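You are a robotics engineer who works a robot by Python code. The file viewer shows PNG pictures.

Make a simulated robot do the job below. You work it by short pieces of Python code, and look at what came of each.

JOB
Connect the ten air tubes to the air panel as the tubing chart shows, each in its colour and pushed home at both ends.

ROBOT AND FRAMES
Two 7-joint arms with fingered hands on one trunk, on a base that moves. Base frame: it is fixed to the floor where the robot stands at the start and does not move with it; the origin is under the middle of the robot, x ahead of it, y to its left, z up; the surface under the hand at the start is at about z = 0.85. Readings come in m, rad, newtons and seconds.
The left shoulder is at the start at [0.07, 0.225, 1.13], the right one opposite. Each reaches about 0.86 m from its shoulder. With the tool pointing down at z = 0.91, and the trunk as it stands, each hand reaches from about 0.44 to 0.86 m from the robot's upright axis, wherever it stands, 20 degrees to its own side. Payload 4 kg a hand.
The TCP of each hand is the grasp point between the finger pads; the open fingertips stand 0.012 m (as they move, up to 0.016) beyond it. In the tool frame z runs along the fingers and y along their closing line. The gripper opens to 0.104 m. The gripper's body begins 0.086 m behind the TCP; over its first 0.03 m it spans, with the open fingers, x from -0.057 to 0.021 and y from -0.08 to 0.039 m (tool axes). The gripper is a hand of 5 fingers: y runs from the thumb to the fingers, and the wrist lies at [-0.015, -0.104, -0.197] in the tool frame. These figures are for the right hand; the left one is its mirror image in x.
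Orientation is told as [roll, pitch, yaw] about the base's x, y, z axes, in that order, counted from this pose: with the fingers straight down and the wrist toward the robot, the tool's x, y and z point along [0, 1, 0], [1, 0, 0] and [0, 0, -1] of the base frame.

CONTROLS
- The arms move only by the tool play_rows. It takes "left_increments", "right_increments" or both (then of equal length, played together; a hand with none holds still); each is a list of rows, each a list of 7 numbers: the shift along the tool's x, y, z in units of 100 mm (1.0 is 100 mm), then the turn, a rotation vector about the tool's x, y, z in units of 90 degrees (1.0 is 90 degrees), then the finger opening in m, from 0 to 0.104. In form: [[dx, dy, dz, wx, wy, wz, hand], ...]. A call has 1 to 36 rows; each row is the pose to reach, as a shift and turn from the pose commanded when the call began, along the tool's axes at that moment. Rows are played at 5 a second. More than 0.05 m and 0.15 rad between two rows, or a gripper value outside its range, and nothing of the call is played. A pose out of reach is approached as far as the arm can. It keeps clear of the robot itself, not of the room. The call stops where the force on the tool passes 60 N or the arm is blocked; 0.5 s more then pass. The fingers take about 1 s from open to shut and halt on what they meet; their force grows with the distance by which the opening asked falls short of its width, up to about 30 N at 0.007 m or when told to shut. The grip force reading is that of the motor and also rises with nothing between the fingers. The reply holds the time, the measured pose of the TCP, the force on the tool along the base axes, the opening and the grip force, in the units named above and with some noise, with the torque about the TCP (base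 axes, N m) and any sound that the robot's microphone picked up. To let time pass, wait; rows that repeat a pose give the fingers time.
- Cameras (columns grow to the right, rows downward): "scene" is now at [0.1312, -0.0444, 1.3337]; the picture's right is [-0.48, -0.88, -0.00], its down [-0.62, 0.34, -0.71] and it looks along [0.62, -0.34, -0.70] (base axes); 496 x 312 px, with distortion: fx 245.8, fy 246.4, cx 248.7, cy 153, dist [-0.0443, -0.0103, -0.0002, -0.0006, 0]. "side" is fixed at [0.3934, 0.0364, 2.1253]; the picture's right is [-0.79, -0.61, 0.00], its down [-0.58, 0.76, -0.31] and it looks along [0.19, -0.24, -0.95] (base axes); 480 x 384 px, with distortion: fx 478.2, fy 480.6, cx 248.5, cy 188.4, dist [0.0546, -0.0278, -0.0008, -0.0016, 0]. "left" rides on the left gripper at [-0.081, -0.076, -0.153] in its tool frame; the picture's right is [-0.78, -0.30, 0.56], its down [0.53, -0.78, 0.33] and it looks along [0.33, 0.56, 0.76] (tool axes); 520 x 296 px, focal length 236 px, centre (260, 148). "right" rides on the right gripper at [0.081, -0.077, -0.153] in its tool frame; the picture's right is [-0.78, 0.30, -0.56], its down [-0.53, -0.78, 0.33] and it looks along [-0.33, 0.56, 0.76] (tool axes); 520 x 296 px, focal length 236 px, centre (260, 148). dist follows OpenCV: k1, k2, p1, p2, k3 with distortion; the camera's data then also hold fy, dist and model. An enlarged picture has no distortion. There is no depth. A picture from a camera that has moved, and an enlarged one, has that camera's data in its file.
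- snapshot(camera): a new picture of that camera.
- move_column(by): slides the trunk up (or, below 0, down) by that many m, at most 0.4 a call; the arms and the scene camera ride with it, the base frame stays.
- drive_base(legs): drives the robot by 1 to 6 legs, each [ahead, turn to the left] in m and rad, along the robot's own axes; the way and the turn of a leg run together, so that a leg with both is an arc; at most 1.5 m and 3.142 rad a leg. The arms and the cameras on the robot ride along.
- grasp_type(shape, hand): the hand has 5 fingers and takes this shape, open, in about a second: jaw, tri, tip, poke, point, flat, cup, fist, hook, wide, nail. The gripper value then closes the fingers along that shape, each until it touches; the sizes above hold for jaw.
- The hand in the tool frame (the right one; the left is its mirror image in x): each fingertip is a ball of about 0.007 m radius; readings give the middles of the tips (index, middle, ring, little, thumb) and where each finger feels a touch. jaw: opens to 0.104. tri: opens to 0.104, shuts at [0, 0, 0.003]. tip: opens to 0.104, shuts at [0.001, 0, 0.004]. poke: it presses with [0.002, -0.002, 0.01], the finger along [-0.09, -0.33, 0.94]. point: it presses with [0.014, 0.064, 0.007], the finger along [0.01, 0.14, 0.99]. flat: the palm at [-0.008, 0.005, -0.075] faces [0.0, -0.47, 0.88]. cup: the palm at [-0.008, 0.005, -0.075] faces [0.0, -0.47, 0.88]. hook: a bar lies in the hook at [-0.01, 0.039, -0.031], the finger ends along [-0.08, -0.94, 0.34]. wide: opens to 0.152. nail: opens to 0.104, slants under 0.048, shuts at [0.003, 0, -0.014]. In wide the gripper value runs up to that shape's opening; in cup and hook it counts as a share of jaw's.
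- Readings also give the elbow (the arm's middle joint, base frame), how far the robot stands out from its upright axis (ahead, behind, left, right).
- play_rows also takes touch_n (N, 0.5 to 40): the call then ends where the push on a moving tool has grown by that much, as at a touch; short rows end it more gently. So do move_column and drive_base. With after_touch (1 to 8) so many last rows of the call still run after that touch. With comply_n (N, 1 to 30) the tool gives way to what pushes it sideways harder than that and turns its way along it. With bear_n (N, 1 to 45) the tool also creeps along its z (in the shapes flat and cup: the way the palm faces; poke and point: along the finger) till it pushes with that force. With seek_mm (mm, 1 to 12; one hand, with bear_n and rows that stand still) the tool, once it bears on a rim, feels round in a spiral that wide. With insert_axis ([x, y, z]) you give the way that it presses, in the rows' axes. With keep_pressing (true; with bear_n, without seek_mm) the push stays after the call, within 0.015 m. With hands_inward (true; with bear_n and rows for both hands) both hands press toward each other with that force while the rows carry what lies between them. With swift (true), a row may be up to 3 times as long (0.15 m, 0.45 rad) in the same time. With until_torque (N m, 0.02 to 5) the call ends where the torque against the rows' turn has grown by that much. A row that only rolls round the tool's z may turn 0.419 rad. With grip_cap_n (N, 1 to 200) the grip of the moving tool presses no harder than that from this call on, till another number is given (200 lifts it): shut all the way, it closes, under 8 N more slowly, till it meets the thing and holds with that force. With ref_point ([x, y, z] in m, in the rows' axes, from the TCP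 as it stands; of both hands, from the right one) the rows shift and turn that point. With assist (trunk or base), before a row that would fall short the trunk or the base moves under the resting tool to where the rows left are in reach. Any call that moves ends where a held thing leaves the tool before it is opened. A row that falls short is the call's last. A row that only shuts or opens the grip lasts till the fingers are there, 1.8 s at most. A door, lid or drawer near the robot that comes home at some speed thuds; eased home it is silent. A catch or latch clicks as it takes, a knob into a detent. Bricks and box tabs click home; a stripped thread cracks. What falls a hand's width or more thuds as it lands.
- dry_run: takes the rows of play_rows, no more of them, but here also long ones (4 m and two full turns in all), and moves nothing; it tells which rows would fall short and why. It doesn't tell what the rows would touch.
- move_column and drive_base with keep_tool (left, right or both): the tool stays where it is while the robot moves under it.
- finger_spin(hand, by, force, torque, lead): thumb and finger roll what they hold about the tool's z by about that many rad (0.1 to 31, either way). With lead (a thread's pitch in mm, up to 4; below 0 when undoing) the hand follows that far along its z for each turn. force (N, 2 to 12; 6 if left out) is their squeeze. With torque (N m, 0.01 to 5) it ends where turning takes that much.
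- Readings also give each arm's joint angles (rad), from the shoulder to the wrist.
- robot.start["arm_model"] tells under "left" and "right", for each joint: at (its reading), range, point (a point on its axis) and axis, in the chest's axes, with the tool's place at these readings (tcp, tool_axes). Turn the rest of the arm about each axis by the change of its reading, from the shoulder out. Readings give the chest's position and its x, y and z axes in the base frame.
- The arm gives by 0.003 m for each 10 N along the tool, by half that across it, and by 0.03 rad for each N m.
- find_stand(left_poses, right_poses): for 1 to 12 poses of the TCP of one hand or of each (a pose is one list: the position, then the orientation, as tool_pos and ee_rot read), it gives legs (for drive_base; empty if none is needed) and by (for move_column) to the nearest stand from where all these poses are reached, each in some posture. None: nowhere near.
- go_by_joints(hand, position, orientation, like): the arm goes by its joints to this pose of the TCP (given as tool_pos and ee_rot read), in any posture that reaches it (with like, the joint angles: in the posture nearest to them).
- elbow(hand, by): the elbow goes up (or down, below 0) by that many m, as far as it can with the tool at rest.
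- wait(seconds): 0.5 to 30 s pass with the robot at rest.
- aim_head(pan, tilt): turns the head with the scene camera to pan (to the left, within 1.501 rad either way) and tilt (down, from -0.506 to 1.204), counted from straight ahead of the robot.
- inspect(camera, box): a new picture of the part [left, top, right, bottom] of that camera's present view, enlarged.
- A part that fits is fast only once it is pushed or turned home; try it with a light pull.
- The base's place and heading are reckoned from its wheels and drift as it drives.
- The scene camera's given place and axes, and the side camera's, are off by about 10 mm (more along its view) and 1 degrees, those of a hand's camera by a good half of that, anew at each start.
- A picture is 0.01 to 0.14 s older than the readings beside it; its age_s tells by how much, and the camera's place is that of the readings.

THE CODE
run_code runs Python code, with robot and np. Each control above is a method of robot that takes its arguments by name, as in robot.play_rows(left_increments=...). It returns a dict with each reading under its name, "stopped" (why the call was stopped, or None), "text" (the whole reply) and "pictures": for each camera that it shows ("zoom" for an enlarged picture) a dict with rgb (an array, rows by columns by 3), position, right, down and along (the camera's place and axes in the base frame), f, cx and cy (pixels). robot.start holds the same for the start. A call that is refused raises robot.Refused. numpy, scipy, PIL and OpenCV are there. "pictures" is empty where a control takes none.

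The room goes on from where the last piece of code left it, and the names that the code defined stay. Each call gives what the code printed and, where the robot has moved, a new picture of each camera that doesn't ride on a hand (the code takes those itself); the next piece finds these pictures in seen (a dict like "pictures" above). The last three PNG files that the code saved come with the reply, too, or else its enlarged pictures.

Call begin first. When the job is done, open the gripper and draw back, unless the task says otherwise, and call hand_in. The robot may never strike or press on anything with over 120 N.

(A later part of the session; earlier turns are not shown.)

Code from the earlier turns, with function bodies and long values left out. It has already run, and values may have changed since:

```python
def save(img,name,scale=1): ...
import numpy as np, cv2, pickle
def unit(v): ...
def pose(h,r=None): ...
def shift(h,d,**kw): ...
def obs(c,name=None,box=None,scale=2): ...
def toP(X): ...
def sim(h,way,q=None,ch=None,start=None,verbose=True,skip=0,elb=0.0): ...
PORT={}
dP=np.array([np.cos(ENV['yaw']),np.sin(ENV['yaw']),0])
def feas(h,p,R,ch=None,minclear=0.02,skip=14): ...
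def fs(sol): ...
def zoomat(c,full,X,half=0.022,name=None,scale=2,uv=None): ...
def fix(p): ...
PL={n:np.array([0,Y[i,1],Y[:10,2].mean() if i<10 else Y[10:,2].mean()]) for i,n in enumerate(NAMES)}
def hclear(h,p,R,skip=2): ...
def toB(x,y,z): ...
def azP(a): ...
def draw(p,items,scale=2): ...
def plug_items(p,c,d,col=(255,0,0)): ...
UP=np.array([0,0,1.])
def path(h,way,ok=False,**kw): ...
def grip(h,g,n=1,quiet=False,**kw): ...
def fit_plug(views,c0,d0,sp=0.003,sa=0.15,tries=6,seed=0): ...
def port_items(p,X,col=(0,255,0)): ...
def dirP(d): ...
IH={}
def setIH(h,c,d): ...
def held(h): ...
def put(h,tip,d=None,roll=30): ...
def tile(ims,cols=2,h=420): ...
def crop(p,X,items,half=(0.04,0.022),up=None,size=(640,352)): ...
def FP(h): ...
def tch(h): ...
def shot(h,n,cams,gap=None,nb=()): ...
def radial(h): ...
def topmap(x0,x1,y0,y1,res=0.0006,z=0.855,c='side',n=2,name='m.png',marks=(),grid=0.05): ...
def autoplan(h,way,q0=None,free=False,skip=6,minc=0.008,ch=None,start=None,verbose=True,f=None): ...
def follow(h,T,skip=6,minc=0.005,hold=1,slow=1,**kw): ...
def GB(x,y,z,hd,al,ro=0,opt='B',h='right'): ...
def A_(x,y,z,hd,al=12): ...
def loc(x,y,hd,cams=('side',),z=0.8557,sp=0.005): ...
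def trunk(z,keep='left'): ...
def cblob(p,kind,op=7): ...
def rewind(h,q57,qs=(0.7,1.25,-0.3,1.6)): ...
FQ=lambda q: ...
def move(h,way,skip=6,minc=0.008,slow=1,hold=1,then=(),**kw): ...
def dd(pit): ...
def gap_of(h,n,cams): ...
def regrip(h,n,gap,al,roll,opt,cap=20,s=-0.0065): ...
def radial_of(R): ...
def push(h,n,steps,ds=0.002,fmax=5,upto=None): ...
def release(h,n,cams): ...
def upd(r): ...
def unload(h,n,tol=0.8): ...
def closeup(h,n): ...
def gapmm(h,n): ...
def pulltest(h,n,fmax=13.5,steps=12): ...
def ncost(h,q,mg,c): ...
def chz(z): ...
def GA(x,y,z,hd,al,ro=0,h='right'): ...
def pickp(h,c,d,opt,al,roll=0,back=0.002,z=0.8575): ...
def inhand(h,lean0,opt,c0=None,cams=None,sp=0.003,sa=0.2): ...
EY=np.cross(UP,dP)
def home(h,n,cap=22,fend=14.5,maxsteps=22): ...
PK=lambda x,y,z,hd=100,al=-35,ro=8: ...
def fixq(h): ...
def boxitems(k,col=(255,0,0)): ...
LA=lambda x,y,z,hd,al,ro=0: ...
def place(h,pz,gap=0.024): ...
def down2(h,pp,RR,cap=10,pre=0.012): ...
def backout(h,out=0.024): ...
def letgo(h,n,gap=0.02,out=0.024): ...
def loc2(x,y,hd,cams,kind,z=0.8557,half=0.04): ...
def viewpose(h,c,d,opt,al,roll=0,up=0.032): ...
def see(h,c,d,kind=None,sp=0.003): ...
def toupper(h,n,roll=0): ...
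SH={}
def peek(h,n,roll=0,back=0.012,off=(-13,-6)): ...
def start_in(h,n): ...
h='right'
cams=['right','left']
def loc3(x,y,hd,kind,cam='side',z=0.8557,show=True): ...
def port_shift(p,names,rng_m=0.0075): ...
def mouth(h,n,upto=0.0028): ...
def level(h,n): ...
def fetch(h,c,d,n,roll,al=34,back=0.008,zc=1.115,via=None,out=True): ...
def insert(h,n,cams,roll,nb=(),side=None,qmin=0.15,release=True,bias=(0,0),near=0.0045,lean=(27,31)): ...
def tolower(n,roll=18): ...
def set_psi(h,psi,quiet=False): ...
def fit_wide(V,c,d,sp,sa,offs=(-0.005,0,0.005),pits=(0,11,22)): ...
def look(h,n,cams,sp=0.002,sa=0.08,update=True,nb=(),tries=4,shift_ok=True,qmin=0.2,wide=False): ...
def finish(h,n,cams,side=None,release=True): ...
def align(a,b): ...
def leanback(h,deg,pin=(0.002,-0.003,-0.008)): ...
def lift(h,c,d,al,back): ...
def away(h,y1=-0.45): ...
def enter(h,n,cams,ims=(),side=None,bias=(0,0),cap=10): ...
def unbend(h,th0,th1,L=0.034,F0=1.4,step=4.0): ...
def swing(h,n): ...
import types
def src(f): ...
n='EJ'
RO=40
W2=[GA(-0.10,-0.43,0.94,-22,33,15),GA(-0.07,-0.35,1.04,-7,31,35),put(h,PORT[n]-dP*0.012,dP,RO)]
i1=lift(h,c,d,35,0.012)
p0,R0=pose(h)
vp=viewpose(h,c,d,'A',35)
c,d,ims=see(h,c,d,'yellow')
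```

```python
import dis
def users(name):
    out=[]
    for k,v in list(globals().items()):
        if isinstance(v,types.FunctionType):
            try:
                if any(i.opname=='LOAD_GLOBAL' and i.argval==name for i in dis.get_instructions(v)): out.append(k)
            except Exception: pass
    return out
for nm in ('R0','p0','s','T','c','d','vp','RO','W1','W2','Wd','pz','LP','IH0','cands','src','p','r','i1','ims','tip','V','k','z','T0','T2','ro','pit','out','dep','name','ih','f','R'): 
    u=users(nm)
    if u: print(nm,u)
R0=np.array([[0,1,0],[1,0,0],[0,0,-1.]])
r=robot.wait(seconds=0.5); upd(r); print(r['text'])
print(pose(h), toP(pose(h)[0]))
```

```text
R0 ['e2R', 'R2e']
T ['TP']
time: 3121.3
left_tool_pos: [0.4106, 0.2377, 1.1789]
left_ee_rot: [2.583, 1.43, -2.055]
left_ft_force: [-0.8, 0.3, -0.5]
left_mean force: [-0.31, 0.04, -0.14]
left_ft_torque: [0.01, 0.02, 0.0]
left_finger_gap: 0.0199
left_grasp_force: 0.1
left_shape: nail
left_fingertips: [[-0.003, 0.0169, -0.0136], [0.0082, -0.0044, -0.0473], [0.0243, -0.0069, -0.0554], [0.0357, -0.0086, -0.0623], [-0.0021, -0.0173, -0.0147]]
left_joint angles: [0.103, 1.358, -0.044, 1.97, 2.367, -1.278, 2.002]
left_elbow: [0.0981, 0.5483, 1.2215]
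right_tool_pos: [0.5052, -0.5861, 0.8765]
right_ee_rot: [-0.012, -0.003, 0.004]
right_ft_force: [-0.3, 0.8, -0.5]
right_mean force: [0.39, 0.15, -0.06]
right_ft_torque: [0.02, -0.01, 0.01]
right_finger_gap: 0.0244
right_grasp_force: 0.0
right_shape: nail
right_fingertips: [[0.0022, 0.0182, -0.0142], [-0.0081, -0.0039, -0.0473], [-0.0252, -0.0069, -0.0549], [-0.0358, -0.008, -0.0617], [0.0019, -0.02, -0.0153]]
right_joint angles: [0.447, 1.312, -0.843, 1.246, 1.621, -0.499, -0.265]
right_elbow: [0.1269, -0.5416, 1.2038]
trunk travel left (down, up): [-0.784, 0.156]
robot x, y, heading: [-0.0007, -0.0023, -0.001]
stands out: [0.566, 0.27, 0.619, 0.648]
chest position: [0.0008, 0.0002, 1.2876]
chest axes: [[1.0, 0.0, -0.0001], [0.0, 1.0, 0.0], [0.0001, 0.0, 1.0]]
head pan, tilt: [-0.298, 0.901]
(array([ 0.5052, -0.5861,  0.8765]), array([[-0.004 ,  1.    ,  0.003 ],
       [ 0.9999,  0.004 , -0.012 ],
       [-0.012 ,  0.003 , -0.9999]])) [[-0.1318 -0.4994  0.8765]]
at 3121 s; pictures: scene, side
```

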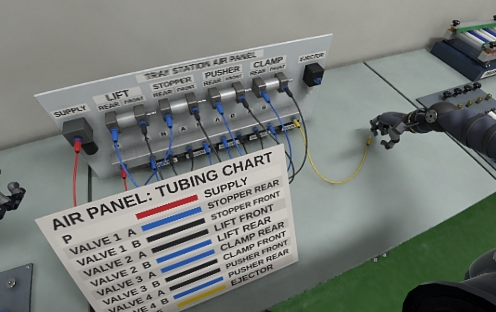

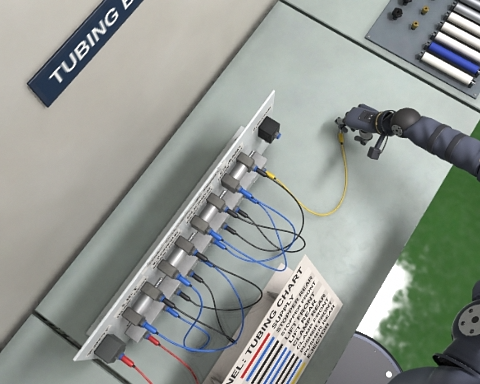

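```python
c=toB(-0.110,-0.487,0.8557); d=azP(-52)
vp=viewpose(h,c,d,'A',35)
pa,Ra=pose(h)
s=sim(h,[(pa+UP*0.02,Ra),(vp[0]+UP*0.02,vp[1]),vp],skip=2)
path(h,[(pa+UP*0.02,Ra),(vp[0]+UP*0.02,vp[1]),vp],step=0.01,rstep=0.08,hold=3)
c,d,ims=see(h,c,d,'yellow')
save(tile(ims),'a.png')
```

```text
err 0.0000 (0.057, 'table', 2) [ 0.46  1.35 -0.84  1.29  1.61 -0.53 -0.23] elbow [ 0.12 -0.54  1.22]
  err 0.0002 (0.055, 'table', 2) [ 0.25  1.41 -0.76  1.43  1.89 -0.21 -1.35] elbow [ 0.1  -0.55  1.23]
  err 0.0001 (0.034, 'table', 2) [ 0.23  1.36 -0.74  1.38  1.93 -0.21 -1.43] elbow [ 0.1  -0.54  1.21]
t=3125.2 right p=[ 0.5115 -0.5824  0.8792] e=[-0.605  0.     0.728] F=[0.6 0.8 0.6] gap=0.0244 gf=0.1
   blob [-0.1084 -0.4896  0.8557]
   plug at [-0.1111 -0.4869  0.8557] heading -53.6 score 0.50
at 3125 s; pictures: scene, side, a.png
```

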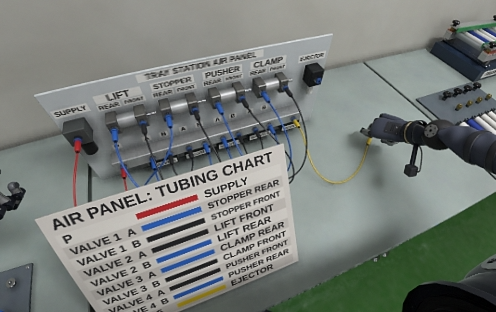

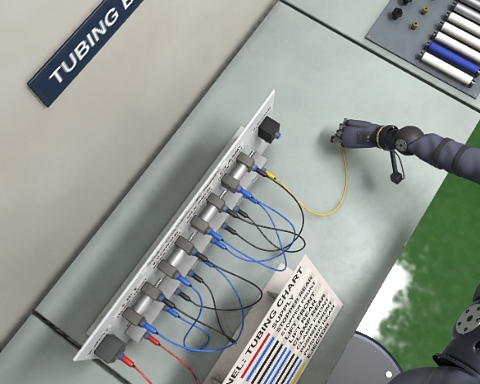

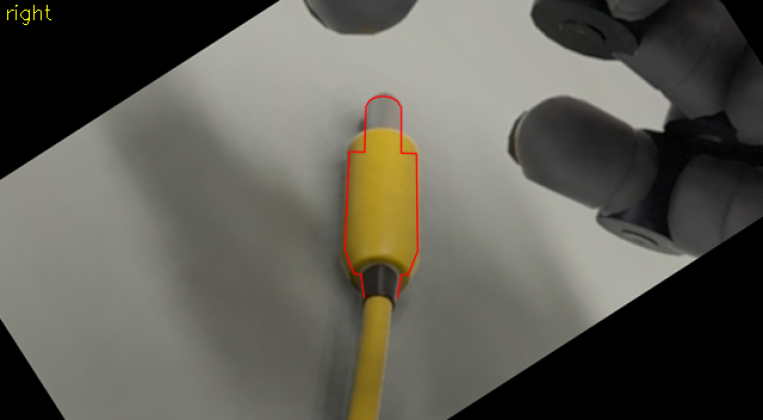

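```python
set_psi(h,85)
IH[h]=(np.array([-0.005,-0.002,-0.007]),unit(np.array([-0.855,-0.06,0.51])))
RO=38
W2=[GA(-0.10,-0.44,0.93,-30,33,12),GA(-0.07,-0.355,1.035,-9,31,32),put(h,PORT[n]-dP*0.012,dP,RO)]
s=sim(h,[pickp(h,c,d,'A',35,0,0.0105)]+W2+[put(h,PORT[n]+dP*0.018,dP,RO)],skip=2)
c,d,ims=see(h,c,d,'yellow')
```

```text
psi 82 [ 0.031  1.281 -0.438  1.379  1.73  -0.304 -1.33 ]
  err 0.0000 (0.002, 'table', 2) [ 0.13  1.18 -0.52  1.31  1.58 -0.29 -1.24] elbow [ 0.1  -0.53  1.16]
  err 0.0001 (0.02, 'table', 3) [ 0.13  1.11 -0.2   1.21  2.15 -0.83 -2.  ] elbow [ 0.11 -0.52  1.14]
  err 0.0000 (0.058, 'uports', 12) [ 0.48  1.   -0.26  1.06  2.3  -1.34 -1.98] elbow [ 0.17 -0.5   1.13]
  err 0.0000 (0.041, 'uports', 11) [ 0.69  0.88 -0.34  0.91  2.29 -1.57 -2.  ] elbow [ 0.22 -0.47  1.13]
  err 0.0001 (0.017, 'uports', 9) [ 0.85  0.8  -0.4   0.71  2.23 -1.62 -2.05] elbow [ 0.26 -0.46  1.15]
   blob [-0.1069 -0.4902  0.8557]
   plug at [-0.1094 -0.4875  0.8557] heading -53.7 score 0.50
at 3126 s; pictures: scene, side, 4374_zoom.png, 4376_zoom.png
```

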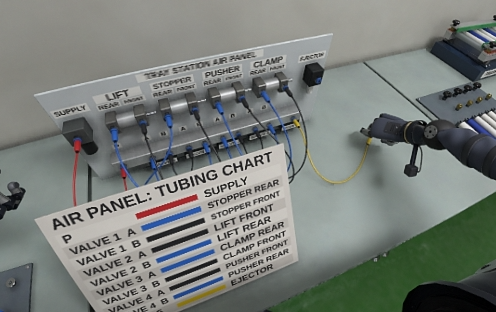

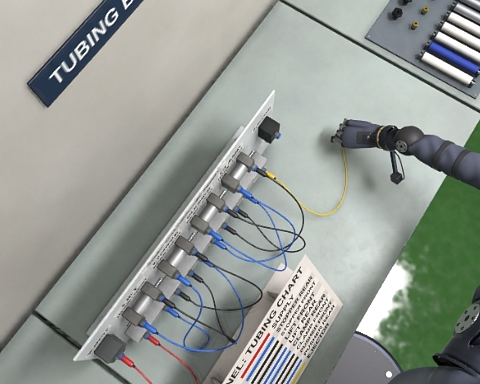

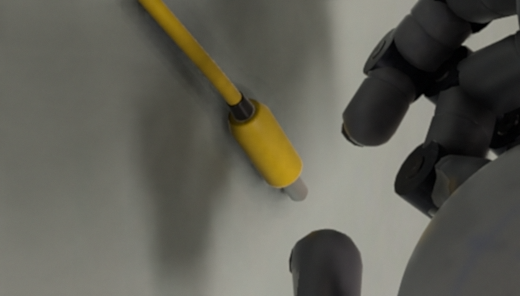

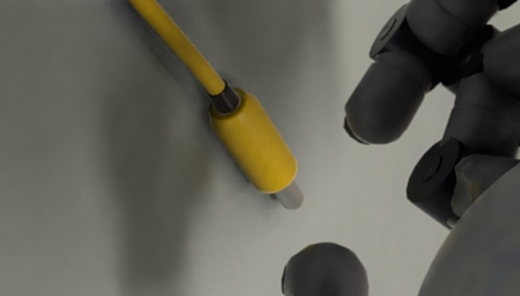

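```python
i1=lift(h,c,d,35,0.0115)
save(tile(i1),'a.png')
```

```text
t=3130.9 right p=[ 0.5268 -0.5725  0.8486] e=[-0.613  0.005  0.703] F=[-0.6  0.1  1.4] gap=0.0242 gf=0.1
   right_touch: [[0.0058, 0.015, -0.0064], -, -, -, -]
   stopped in row 11 (right hand): the force on the tool changed by as much as was asked; the commanded pose now lies on the row's line, as far along as the tool got
   off the wanted place mm (panel) [ 0.4 -0.3  0.6]
t=3136.3 right p=[ 0.526  -0.5711  0.8581] e=[-0.613  0.007  0.703] F=[-0.1  0.3 -0.5] gap=0.0055 gf=3.9
   right_touch: [[0.0013, 0.0023, -0.011], -, -, -, [0.0038, -0.0085, -0.0119]]
at 3137 s; pictures: scene, side, a.png
```

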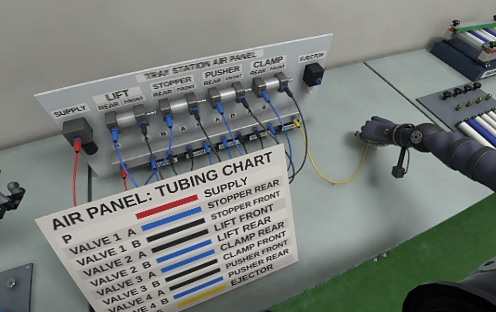

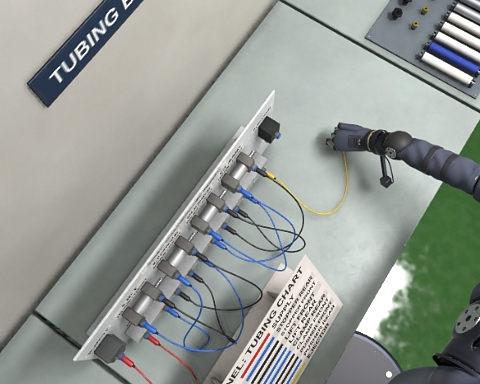

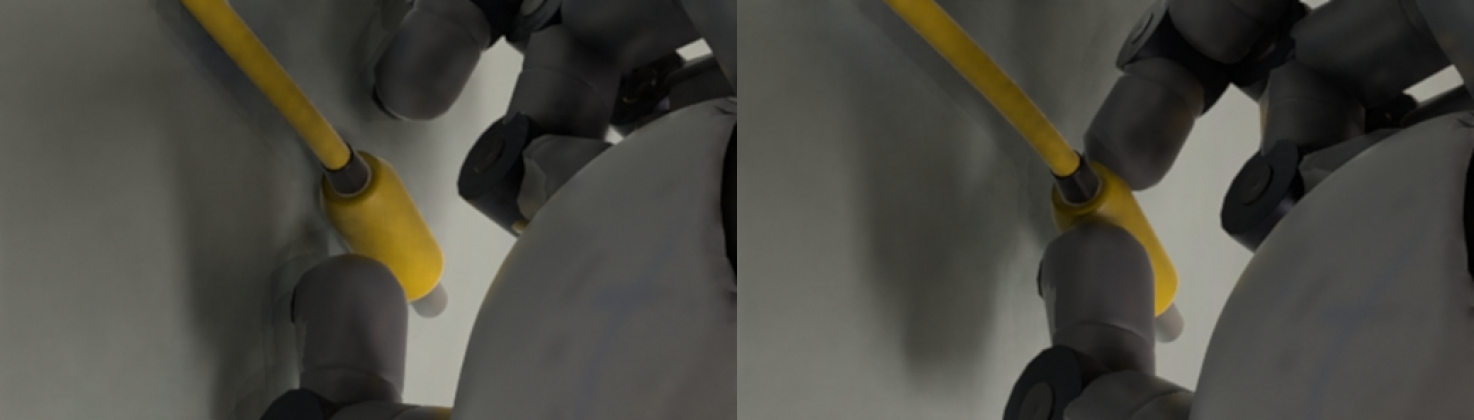

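```python
IH[h]=(np.array([-0.005,-0.002,-0.006]),unit(np.array([-0.855,-0.06,0.51])))
W2[-1]=put(h,PORT[n]-dP*0.011,dP,RO)
path(h,W2,step=0.022,rstep=0.09,hold=2)
SH.clear(); ims,tip,V=look(h,n,cams,wide=True,qmin=0.12)
save(tile(ims),'a.png')
```

```text
t=3140.5 right p=[ 0.5824 -0.3869  1.0582] e=[-0.583 -0.664  1.71 ] F=[0.  0.  0.3] gap=0.0047 gf=4.6
   right_touch: [[-0.0002, 0.0028, -0.0079], -, -, -, [0.0016, -0.0094, -0.0076]]
    right shift [-1.2 -2.2] q 0.27  left shift [-3.5 -2.5] q 0.40 
   tip-port mm [-14.5  -5.9  15.1] yaw,pitch [-3.1 25.3] score [0.54, 0.54]
   in hand [-0.0054 -0.0025 -0.0082] [-0.9725  0.1741  0.1544] lean 8.9
at 3140 s; pictures: scene, side, a.png
```

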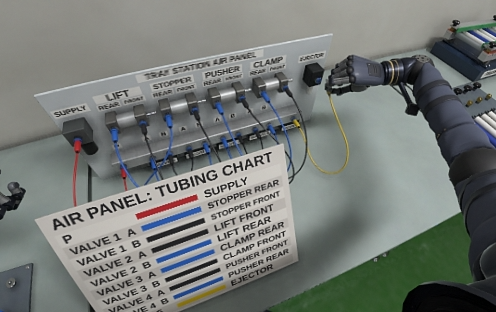

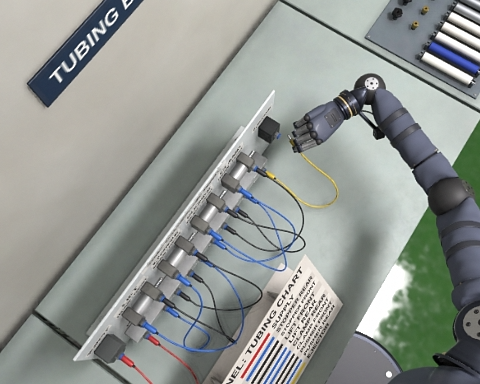

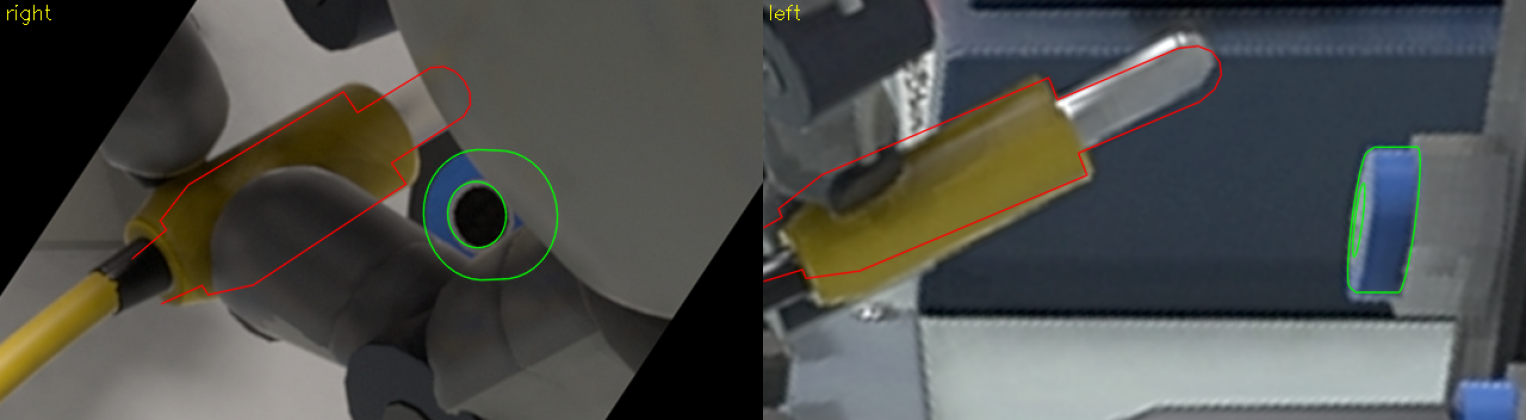

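```python
IH[h]=(np.array([-0.004,-0.0025,-0.0076]),unit(np.array([-1,0.05,0.0])))
SH.clear(); ims,tip,V=look(h,n,cams,sp=0.003,sa=0.1,wide=True,qmin=0.12)
save(tile(ims),'a.png')
for pit in (0,6,12):
    TT=[put(h,PORT[n]+dP*dep,dd(pit),0) for dep in (-0.02,0.005,0.009)]
    print(pit,[hclear(h,*t,2) for t in TT])
    s=sim(h,TT,skip=2)
```

```text
right shift [-1.2 -2.2] q 0.27  left shift [-3.5 -2.5] q 0.41 
   tip-port mm [-15.7  -8.8  15.9] yaw,pitch [-14.2  28.3] score [0.755, 0.754]
   in hand [-0.0048 -0.0013 -0.0067] [-0.9971  0.0753  0.0068] lean 0.4
0 [(0.023, 'ej', 14), (0.009, 'ej', 12), (0.006, 'ej', 12)]
  err 0.0000 (0.023, 'ej', 14) [ 1.1   0.86 -0.73  1.    1.71 -1.75 -1.47] elbow [ 0.28 -0.47  1.2 ]
  err 0.0001 (0.009, 'ej', 12) [ 1.18  0.77 -0.76  0.83  1.66 -1.77 -1.54] elbow [ 0.3  -0.44  1.21]
  err 0.0001 (0.006, 'ej', 12) [ 1.2   0.75 -0.77  0.8   1.65 -1.77 -1.56] elbow [ 0.31 -0.44  1.21]
6 [(0.027, 'ej', 14), (0.011, 'ej', 12), (0.008, 'ej', 12)]
  err 0.0000 (0.027, 'ej', 14) [ 1.02  0.91 -0.68  1.12  1.73 -1.65 -1.5 ] elbow [ 0.26 -0.48  1.19]
  err 0.0000 (0.011, 'ej', 12) [ 1.1   0.83 -0.71  0.97  1.68 -1.67 -1.55] elbow [ 0.28 -0.46  1.2 ]
  err 0.0001 (0.008, 'ej', 12) [ 1.11  0.82 -0.72  0.94  1.68 -1.68 -1.56] elbow [ 0.29 -0.46  1.2 ]
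12 [(0.031, 'ej', 14), (0.014, 'ej', 12), (0.01, 'ej', 12)]
  err 0.0000 (0.031, 'ej', 14) [ 0.93  0.96 -0.63  1.21  1.75 -1.55 -1.53] elbow [ 0.24 -0.49  1.18]
  err 0.0000 (0.014, 'ej', 12) [ 1.01  0.88 -0.66  1.08  1.7  -1.58 -1.58] elbow [ 0.26 -0.47  1.19]
  err 0.0001 (0.01, 'ej', 12) [ 1.03  0.87 -0.66  1.06  1.7  -1.58 -1.59] elbow [ 0.27 -0.47  1.19]
at 3140 s; pictures: a.png
```

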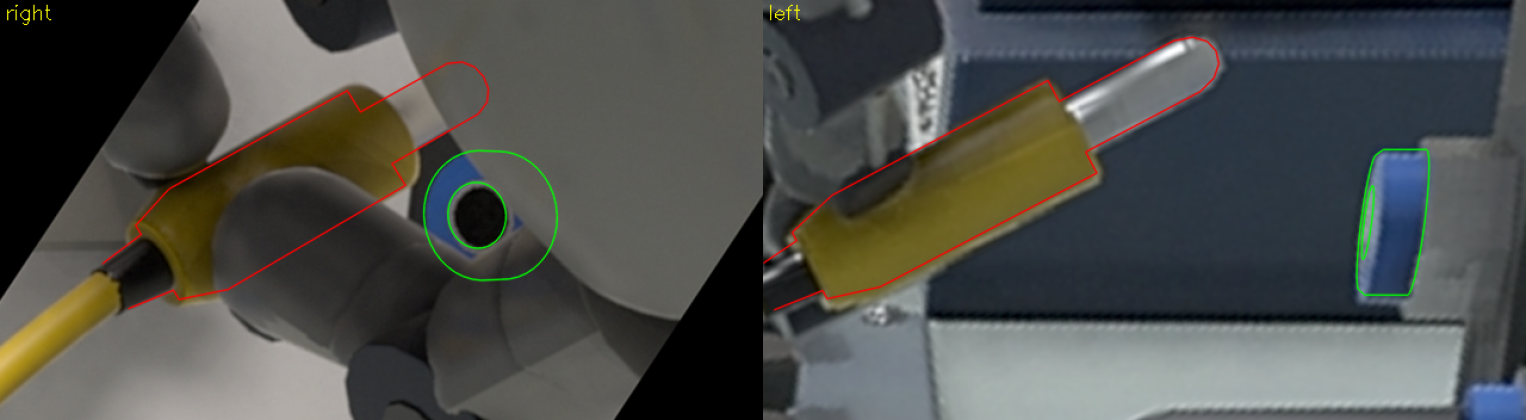

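```python
path(h,[put(h,PORT[n]-dP*0.02+UP*0.006,dd(15),0)],step=0.005,rstep=0.05,hold=3)
SH.clear(); ims,tip,V=look(h,n,cams,sp=0.003,sa=0.1,wide=True,qmin=0.12)
save(tile(ims),'a.png')
```

```text
t=3144.1 right p=[ 0.5729 -0.3899  1.0524] e=[-0.264 -0.022  1.566] F=[-0.9 -0.9 -0.3] gap=0.0044 gf=4.1
   right_touch: [[0.0006, 0.003, -0.0079], -, -, -, [0.0003, -0.0085, -0.007]]
    right shift [-2.6  6.9] q 0.00  left shift [-3.1 -3. ] q 0.36 
   tip-port mm [-21.2   0.2   7.5] yaw,pitch [-0.4 16.8] score [0.645, 0.645]
   in hand [-0.0041 -0.0005 -0.0076] [-0.9972  0.0696 -0.0279] lean -1.6
at 3144 s; pictures: scene, side, a.png
```

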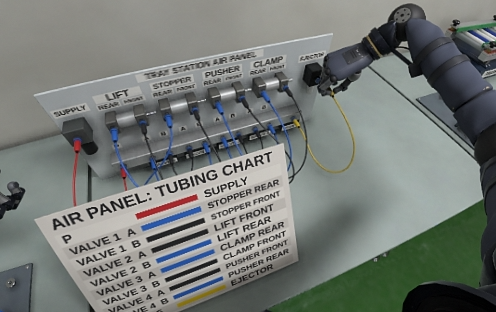

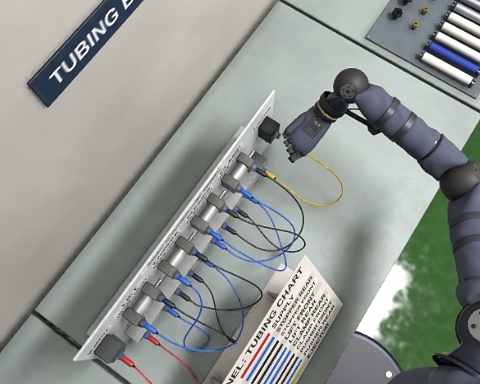

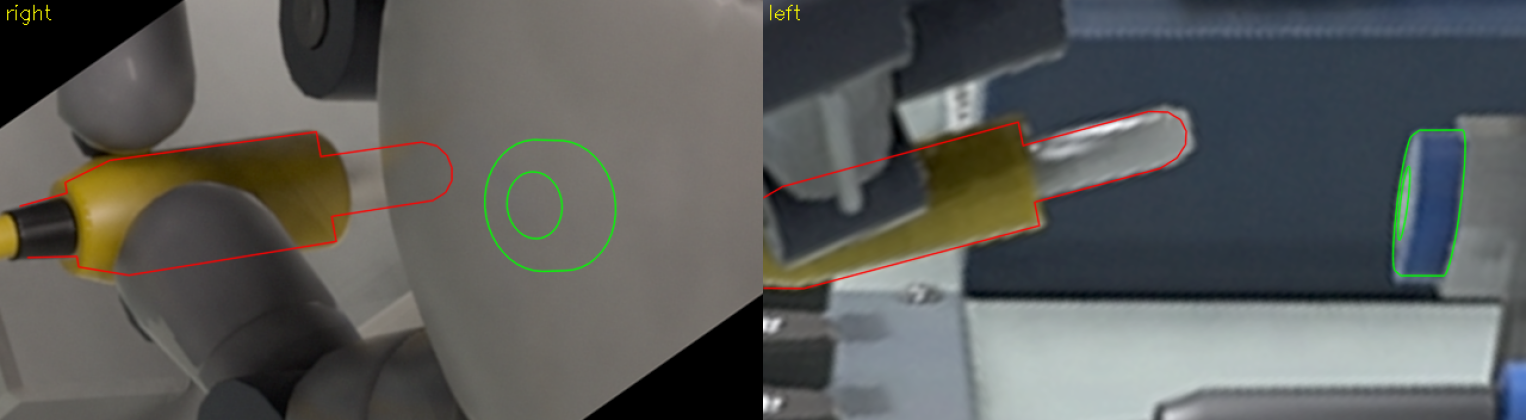

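```python
IH[h]=(np.array([-0.0041,-0.0015,-0.0076]),unit(np.array([-0.998,0.06,-0.03])))
path(h,[put(h,PORT[n]-dP*0.007,dd(8),0)],step=0.005,rstep=0.05,hold=3)
SH.clear(); SH['right']=np.array([-1.8,-3.6])
ims,tip,V=look(h,n,['right','left','scene'],sp=0.002,sa=0.08,qmin=0.12)
v=fix(zoomat('side',fix(obs('side')),PORT[n]-dP*0.01,0.04))
cc,dv=held(h)
ims.append(crop(v,PORT[n]-dP*0.01,port_items(v,PORT[n])))
save(tile(ims),'a.png')
```

```text
t=3145.6 right p=[ 0.5852 -0.3867  1.0499] e=[-0.118 -0.006  1.579] F=[ 0.  -1.  -0.6] gap=0.0044 gf=4.2
   right_touch: [[0.0002, 0.0028, -0.0078], -, -, -, [-0.0008, -0.0069, -0.0068]]
    right shift [2.5 2.5] q 0.00  left shift [-3.5 -3.5] q 0.32  scene shift [-7.5  7.5] q 0.03 
   tip-port mm [-6.7 -1.3  0.6] yaw,pitch [1.2 7.8] score [0.515, 0.515]
   in hand [-0.0043 -0.0052 -0.0081] [-0.9965  0.0809 -0.0187] lean -1.1
at 3146 s; pictures: scene, side, a.png
```

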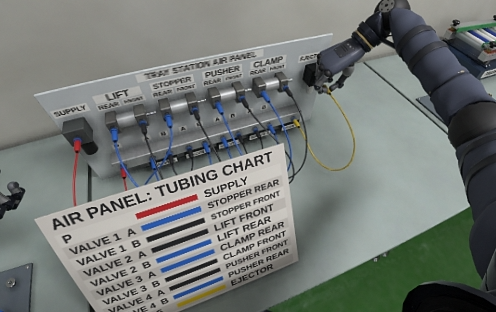

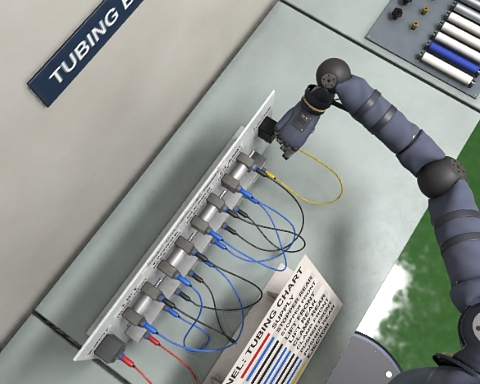

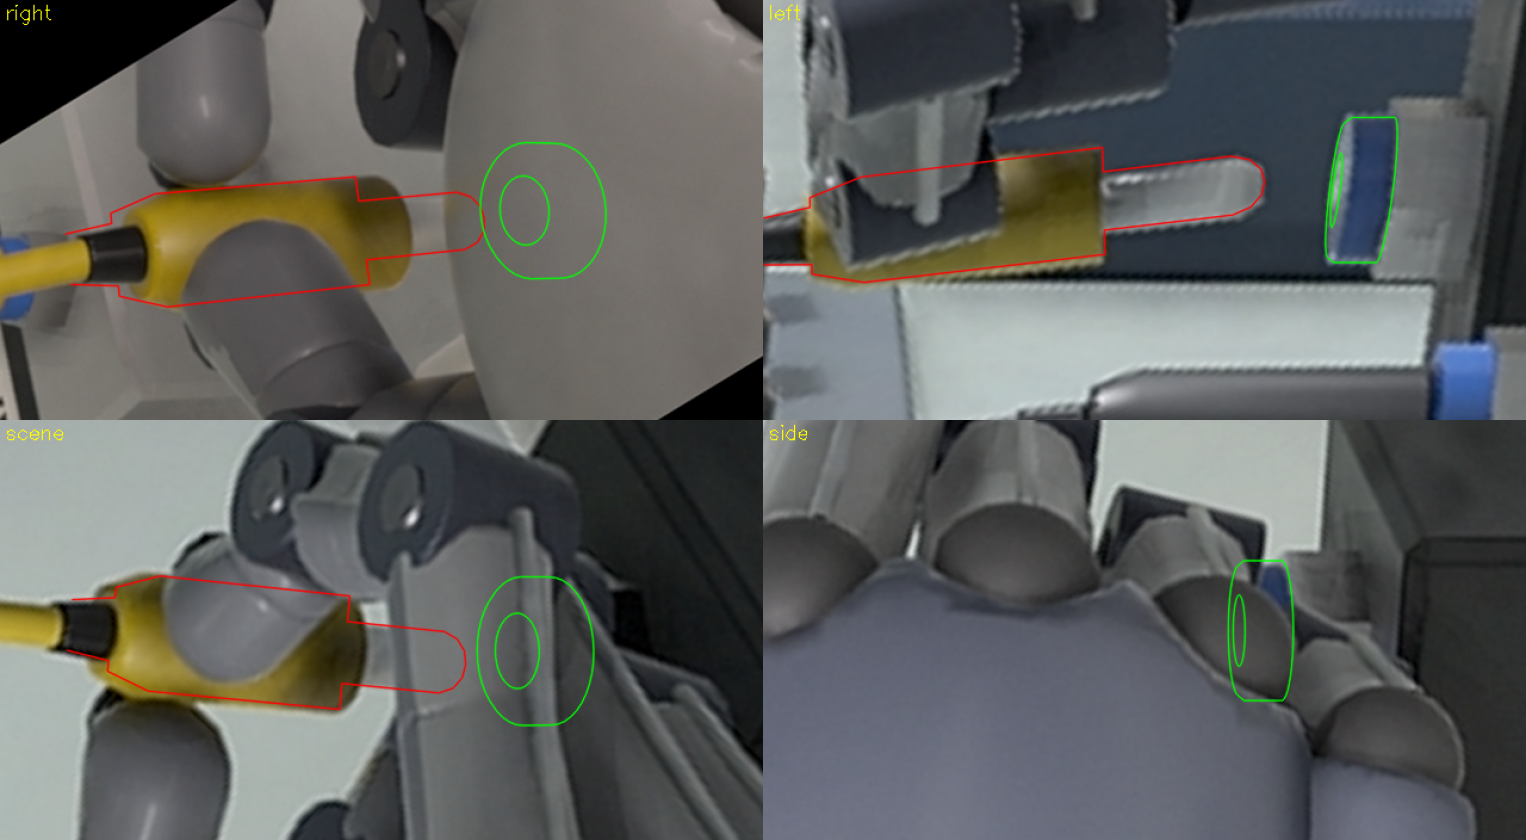

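```python
X=(PORT['EJ']+PORT['CF'])/2-dP*0.012
res_=[]
for k in range(2):
    vs=fix(zoomat('scene',fix(obs('scene')),X,0.065))
    w,s_,q=port_shift(vs,['CF']); print('scene shift on CF',s_,q)
    vl=fix(zoomat('left',fix(obs('left')),PORT[n]-dP*0.015,0.03)); wl,sl,ql=port_shift(vl,[n]); print('left',sl,ql)
    cc,dv=held(h)
    c2,d2,sc=fit_plug([w,wl],cc,dv,0.003,0.05,4)
    print('tip-port',((toP(c2+d2*0.029)[0]-PL[n])*1000).round(1),'centre',((toP(c2)[0]-PL[n])*1000).round(1),dirP(d2),sc[:2])
pa,Ra=pose(h); print('in hand',Ra.T@(c2-pa),Ra.T@d2)
ims=[crop(w,PORT['CF']-dP*0.01,port_items(w,PORT['CF'])),crop(w,PORT[n]-dP*0.015,plug_items(w,c2,d2)+port_items(w,PORT[n])),crop(wl,PORT[n]-dP*0.015,plug_items(wl,c2,d2)+port_items(wl,PORT[n])),draw(vs,[],1)]
save(tile(ims),'a.png')
```

```text
scene shift on CF [-0.2435 -0.7897] 0.36992448568344116
left [-3.6078 -3.5393] 0.3485129475593567
tip-port [-6.8 -1.8  0.3] centre [-35.6  -2.4  -3.4] [1.1 7.4] [np.float64(0.696), np.float64(0.695)]
scene shift on CF [-0.2536 -0.7936] 0.3703281581401825
left [-3.5898 -3.5523] 0.3439873456954956
tip-port [-6.8 -1.9  0.3] centre [-35.6  -2.4  -3.4] [1.1 7.2] [np.float64(0.697), np.float64(0.697)]
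in hand [-0.0041 -0.0058 -0.0081] [-0.9968  0.0798 -0.0074]
at 3146 s; pictures: a.png
```

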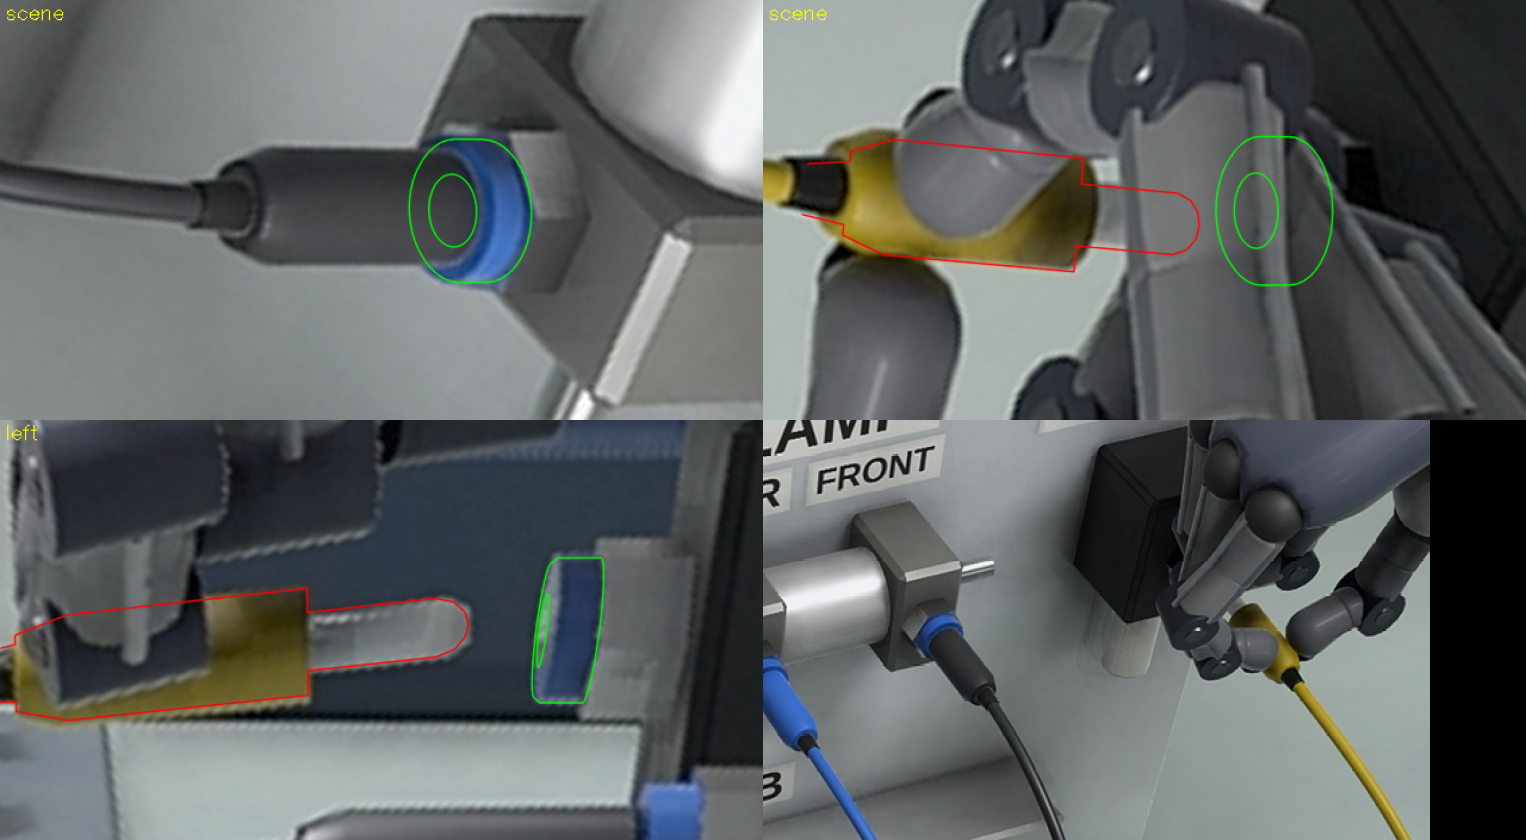

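```python
setIH(h,c2-EY*(-0.0007),d2)
def creep(h,n,x1,ds=0.001,fmax=1.6):
    out=[]
    for i in range(14):
        r=shift(h,dP*ds,step=0.003,hold=2,quiet=True); F=FP(h); cc,dv=held(h); e=(toP(cc+dv*0.029)[0]-PL[n])*1000
        out.append('%.1f,%.1f,%.1f:%s g%.1f'%(e[0],e[1],e[2],F.round(1),r[h+'_finger_gap']*1000))
        if -F[0]>fmax or e[0]>x1*1000: break
    print('   '+'\n   '.join(out))
cc,dv=held(h); shift(h,PORT[n]-dP*0.002+UP*(-0.0003)-(cc+dv*0.029),step=0.003,hold=3)
creep(h,n,0.003)
save(tile(shot(h,n,['left','scene'])),'a.png')
```

```text
in hand [-0.0041 -0.0051 -0.0081] [-0.9968  0.0798 -0.0074] lean -0.4
t=3146.7 right p=[ 0.5899 -0.3853  1.0487] e=[-0.118 -0.006  1.579] F=[ 0.3 -0.1  0.4] gap=0.0036 gf=4.3
   right_touch: [[-0.0009, 0.0026, -0.0068], -, -, -, [-0.0013, -0.0087, -0.0072]]
   ** 3151.5 heard: thud
t=3151.5 right p=[ 0.597  -0.3849  1.0493] e=[-0.118 -0.006  1.579] F=[ 0.3  0.3 -0.2] gap=0.0 gf=6.0
   heard: thud
   stopped in row 3 (right hand): the held thing left the tool; the commanded pose is now the measured one
Traceback (most recent call last):
  File "code379", line 10, in <module>
    creep(h,n,0.003)
    ~~~~~^^^^^^^^^^^
  File "code379", line 5, in creep
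    r=shift(h,dP*ds,step=0.003,hold=2,quiet=True); F=FP(h); cc,dv=held(h); e=(toP(cc+dv*0.029)[0]-PL[n])*1000
  File "code31", line 6, in path
    if r['stopped'] and not ok and 'touch_n' not in kw: raise Halt(r['stopped'])
                                                        ^^^^^^^^^^^^^^^^^^^^^^^^
Halt: stopped in row 3 (right hand): the held thing left the tool; the commanded pose is now the measured one
at 3152 s; pictures: scene, side
```

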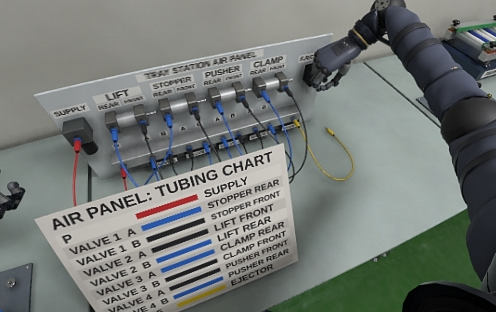

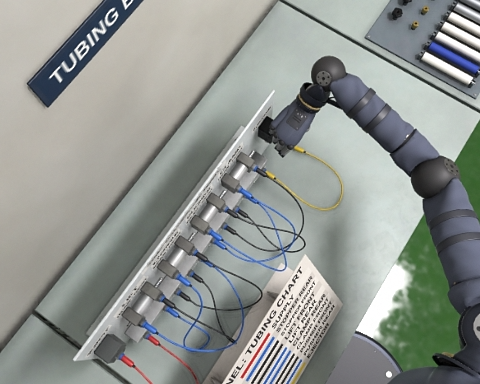

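```python
shift(h,-dP*0.03,step=0.008,hold=1,quiet=True)
grip(h,0.024,n=3,quiet=True)
move(h,[GA(-0.10,-0.40,1.06,-15,25,0),GA(-0.18,-0.55,1.03,-50,32,0)],skip=3,minc=0.004)
topmap(-0.46,0.06,-0.62,-0.12,res=0.0006)
```

```text
plan 11 rows cost 2.4 min margin 0.30 min arm clear 0.136 psi [120, 120, 112, 112, 112, 105, 105, 105, 105, 105, 105] 
     q0 [ 1.    0.92 -0.66  1.14  1.73 -1.66 -1.5 ] q1 [-0.45  1.23  0.56  1.43  1.7  -0.89 -1.43]
t=3161.3 right p=[ 0.4695 -0.6441  1.0195] e=[-0.558 -0.002  0.762] F=[ 0.1 -0.1  0.6] gap=0.024 gf=0.1
   q [-0.41  1.2   0.55  1.44  1.66 -0.91 -1.41] psi 107 (0.176, 'table', 3)
at 3161 s; pictures: scene, side, m.png
```

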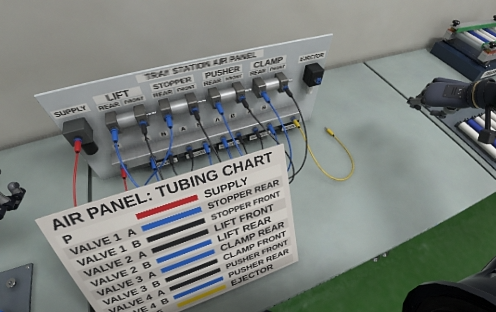

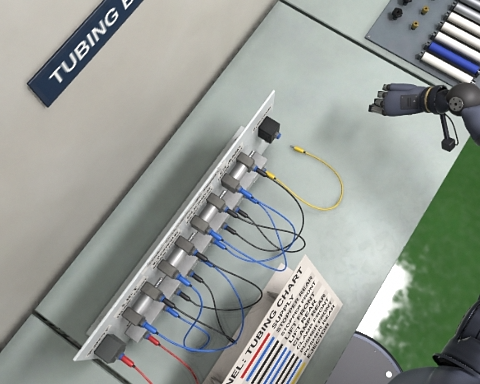

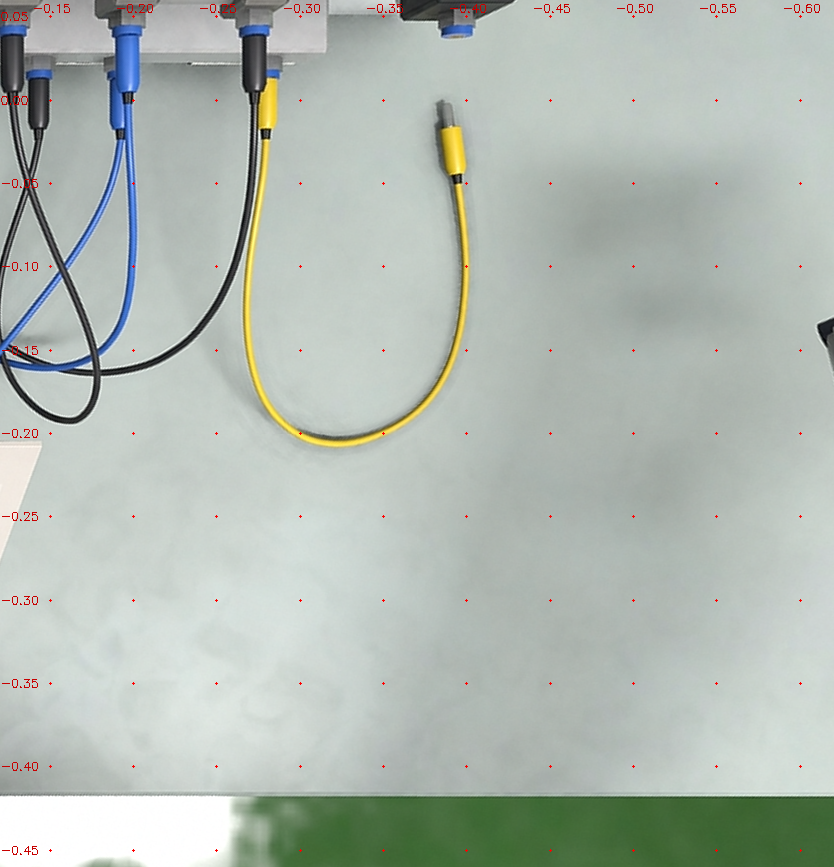

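```python
for z in (1.29,1.36,1.43):
    print('trunk',z)
    for (x,y,hd) in ((-0.44,-0.36,-130),(-0.44,-0.33,-145),(-0.445,-0.30,-160),(-0.445,-0.26,180)):
        print('  ',(x,y,hd),[fs(feas(h,*GA(x,y,0.85,hd,al,0),chz(z))) for al in (35,20)])
print(toB(-0.44,-0.33,0.85))
```

```text
trunk 1.29
   (-0.44, -0.36, -130) ['N[  45, 150]#8 P[ 105, 135]#3 ', 'N[  90, 150]#5                ']
   (-0.44, -0.33, -145) ['N[  45, 150]#9 P[  45, 150]#4 ', 'N[  45, 150]#8 P[ 135, 150]#2 ']
   (-0.445, -0.3, -160) ['N[  60, 150]#3 P[  60, 150]#3 ', 'N[  45, 150]#9 P[  45, 150]#3 ']
   (-0.445, -0.26, 180) ['N[  60,  75]#2 P[  60,  75]#2 ', 'N[  60,  75]#2 P[  60,  75]#2 ']
trunk 1.36
   (-0.44, -0.36, -130) ['N[  30, 150]#10P[  90, 150]#5 ', 'N[-105, 150]#11               ']
   (-0.44, -0.33, -145) ['N[  45, 150]#8 P[  45, 150]#4 ', 'N[  30, 150]#10P[ 105, 150]#4 ']
   (-0.445, -0.3, -160) ['N[  45, 150]#8 P[  45, 150]#5 ', 'N[  45, 150]#9 P[  45, 150]#3 ']
   (-0.445, -0.26, 180) ['N[  60,  90]#3 P[  60,  90]#3 ', 'N[  60, 150]#8 P[  60, 150]#4 ']
trunk 1.43
   (-0.44, -0.36, -130) ['N[ -90, 150]#12P[ -90, 150]#7 ', 'N[-105, 150]#13P[-105, 120]#6 ']
   (-0.44, -0.33, -145) ['N[  30, 150]#10P[  30, 150]#5 ', 'N[ -90, 150]#12P[ -90, 150]#6 ']
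   (-0.445, -0.3, -160) ['N[  45, 150]#9 P[  45, 150]#5 ', 'N[  30, 150]#10P[  30, 150]#4 ']
   (-0.445, -0.26, 180) ['N[  45, 150]#8 P[  45, 150]#6 ', 'N[  60, 150]#7 P[  45, 150]#4 ']
[ 0.1862 -0.4381  0.85  ]
at 3161 s; pictures: none, as the robot has not moved
```

```python
c,d,ims=loc3(-0.03,-0.392,8,'yellow')
IH[h]=(np.array([-0.004,-0.002,-0.008]),unit(np.array([-0.855,-0.06,0.51])))
for z in (1.20,1.24,1.287):
    print(z,fs(feas(h,*pickp(h,c,d,'A',35,0,0.0105),chz(z))),'|',fs(feas(h,*viewpose(h,c,d,'A',35),chz(z))),'|',fs(feas(h,*put(h,PORT[n]+dP*0.016,dP,0),chz(z))),'| left',fs(feas('left',*pose('left'),chz(z))))
print(hclear(h,*pickp(h,c,d,'A',35,0,0.0105),6),hclear(h,*viewpose(h,c,d,'A',35),2))
print(sim(h,[pose(h)],skip=2)[-1])
```

```text
sleeve at [-0.0309 -0.3916  0.8557] heading 7.6 size [12.4 27.8]
1.2 N[-150, 150]#9 P[-105, 150]#13 | N[  75, 150]#6 P[-105, 150]#13 | N[  75, 150]#6 P[ -60, 150]#12 | left N[ -30, 150]#8 P[ -30, 150]#11
1.24 N[-150, 150]#9 P[-105, 150]#13 | N[-150, 150]#9 P[-105, 150]#13 | N[  30, 150]#7 P[ -75, 150]#14 | left N[ -30, 150]#9 P[ -30, 150]#12
1.287 N[-150, 150]#9 P[-105, 150]#13 | N[-150, 150]#10P[-105, 150]#13 | N[  30, 150]#7 P[ -75, 150]#13 | left N[ -45, 150]#9 P[ -30, 150]#10
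(0.023, 'table', 10) (0.034, 'table', 2)
  err 0.0000 (0.175, 'table', 2) [-0.41  1.2   0.56  1.44  1.65 -0.91 -1.4 ] elbow [ 0.04 -0.54  1.18]
(1.2542745628217058e-05, (0.175, 'table', 2), array([-0.4126,  1.2014,  0.5562,  1.4417,  1.652 , -0.9129, -1.4035]))
at 3161 s; pictures: 4448_zoom.png
```

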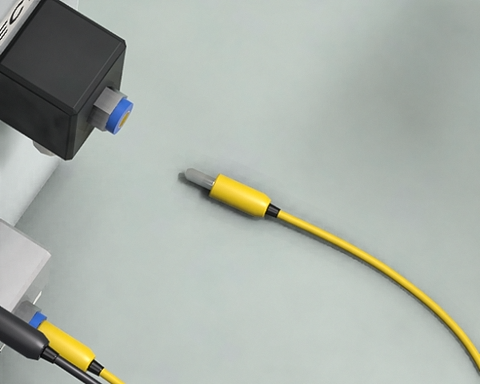

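```python
vp=viewpose(h,c,d,'A',35)
move(h,[GA(-0.09,-0.45,0.95,-10,34,0),(vp[0]+UP*0.015,vp[1]),vp],skip=3,hold=3,minc=0.004,then=[pickp(h,c,d,'A',35,0,0.0105,0.87),GA(-0.06,-0.36,0.98,3,45,0),put(h,PORT[n]-dP*0.008,dd(8),0),put(h,PORT[n]+dP*0.016,dP,0)])
c,d,ims=see(h,c,d,'yellow')
save(tile(ims),'a.png')
W3=[GA(-0.05,-0.385,0.92,6,45,0),GA(-0.058,-0.335,1.02,2,50,0),put(h,PORT[n]-dP*0.008,dd(8),0)]
s=sim(h,[pickp(h,c,d,'A',35,0,0.0105)]+W3+[put(h,PORT[n]+dP*0.018,dP,0)],skip=2)
```

```text
plan 23 rows cost 3.6 min margin 0.19 min arm clear 0.152 psi [107, 97, 90, 90, 90, 82, 82, 82, 82, 82, 82, 82] 
     q0 [-0.41  1.2   0.55  1.44  1.66 -0.91 -1.41] q1 [ 1.54  1.12 -1.71  1.23  2.4  -1.05 -2.06]
t=3170.2 right p=[ 0.6    -0.4887  0.88  ] e=[-0.612  0.005  1.774] F=[ 0.2 -0.7 -0.3] gap=0.024 gf=0.0
   q [ 1.04  0.79 -1.3   0.31  2.45 -1.38 -2.78] psi 86 (0.038, 'table', 3)
   blob [-0.0274 -0.3859  0.8557]
   plug at [-0.0303 -0.3867  0.8557] heading 8.4 score 0.48
  err 0.0002 (0.003, 'table', 2) [ 1.01  0.68 -1.29  0.16  2.46 -1.39 -2.86] elbow [ 0.3  -0.42  1.15]
  err 0.0001 (0.023, 'table', 2) [ 0.88  1.08 -1.2   0.9   2.56 -1.06 -2.75] elbow [ 0.21 -0.51  1.18]
  err 0.0000 (0.046, 'uports', 14) [ 0.92  1.33 -1.19  1.44  2.52 -0.77 -2.49] elbow [ 0.15 -0.54  1.24]
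  err 0.0001 (0.039, 'uports', 12) [ 1.16  1.25 -1.25  1.42  2.25 -0.96 -2.08] elbow [ 0.18 -0.53  1.24]
  err 0.0000 (0.017, 'uports', 2) [ 1.26  1.1  -1.28  1.22  2.18 -1.15 -1.97] elbow [ 0.23 -0.51  1.24]
at 3170 s; pictures: scene, side, a.png
```

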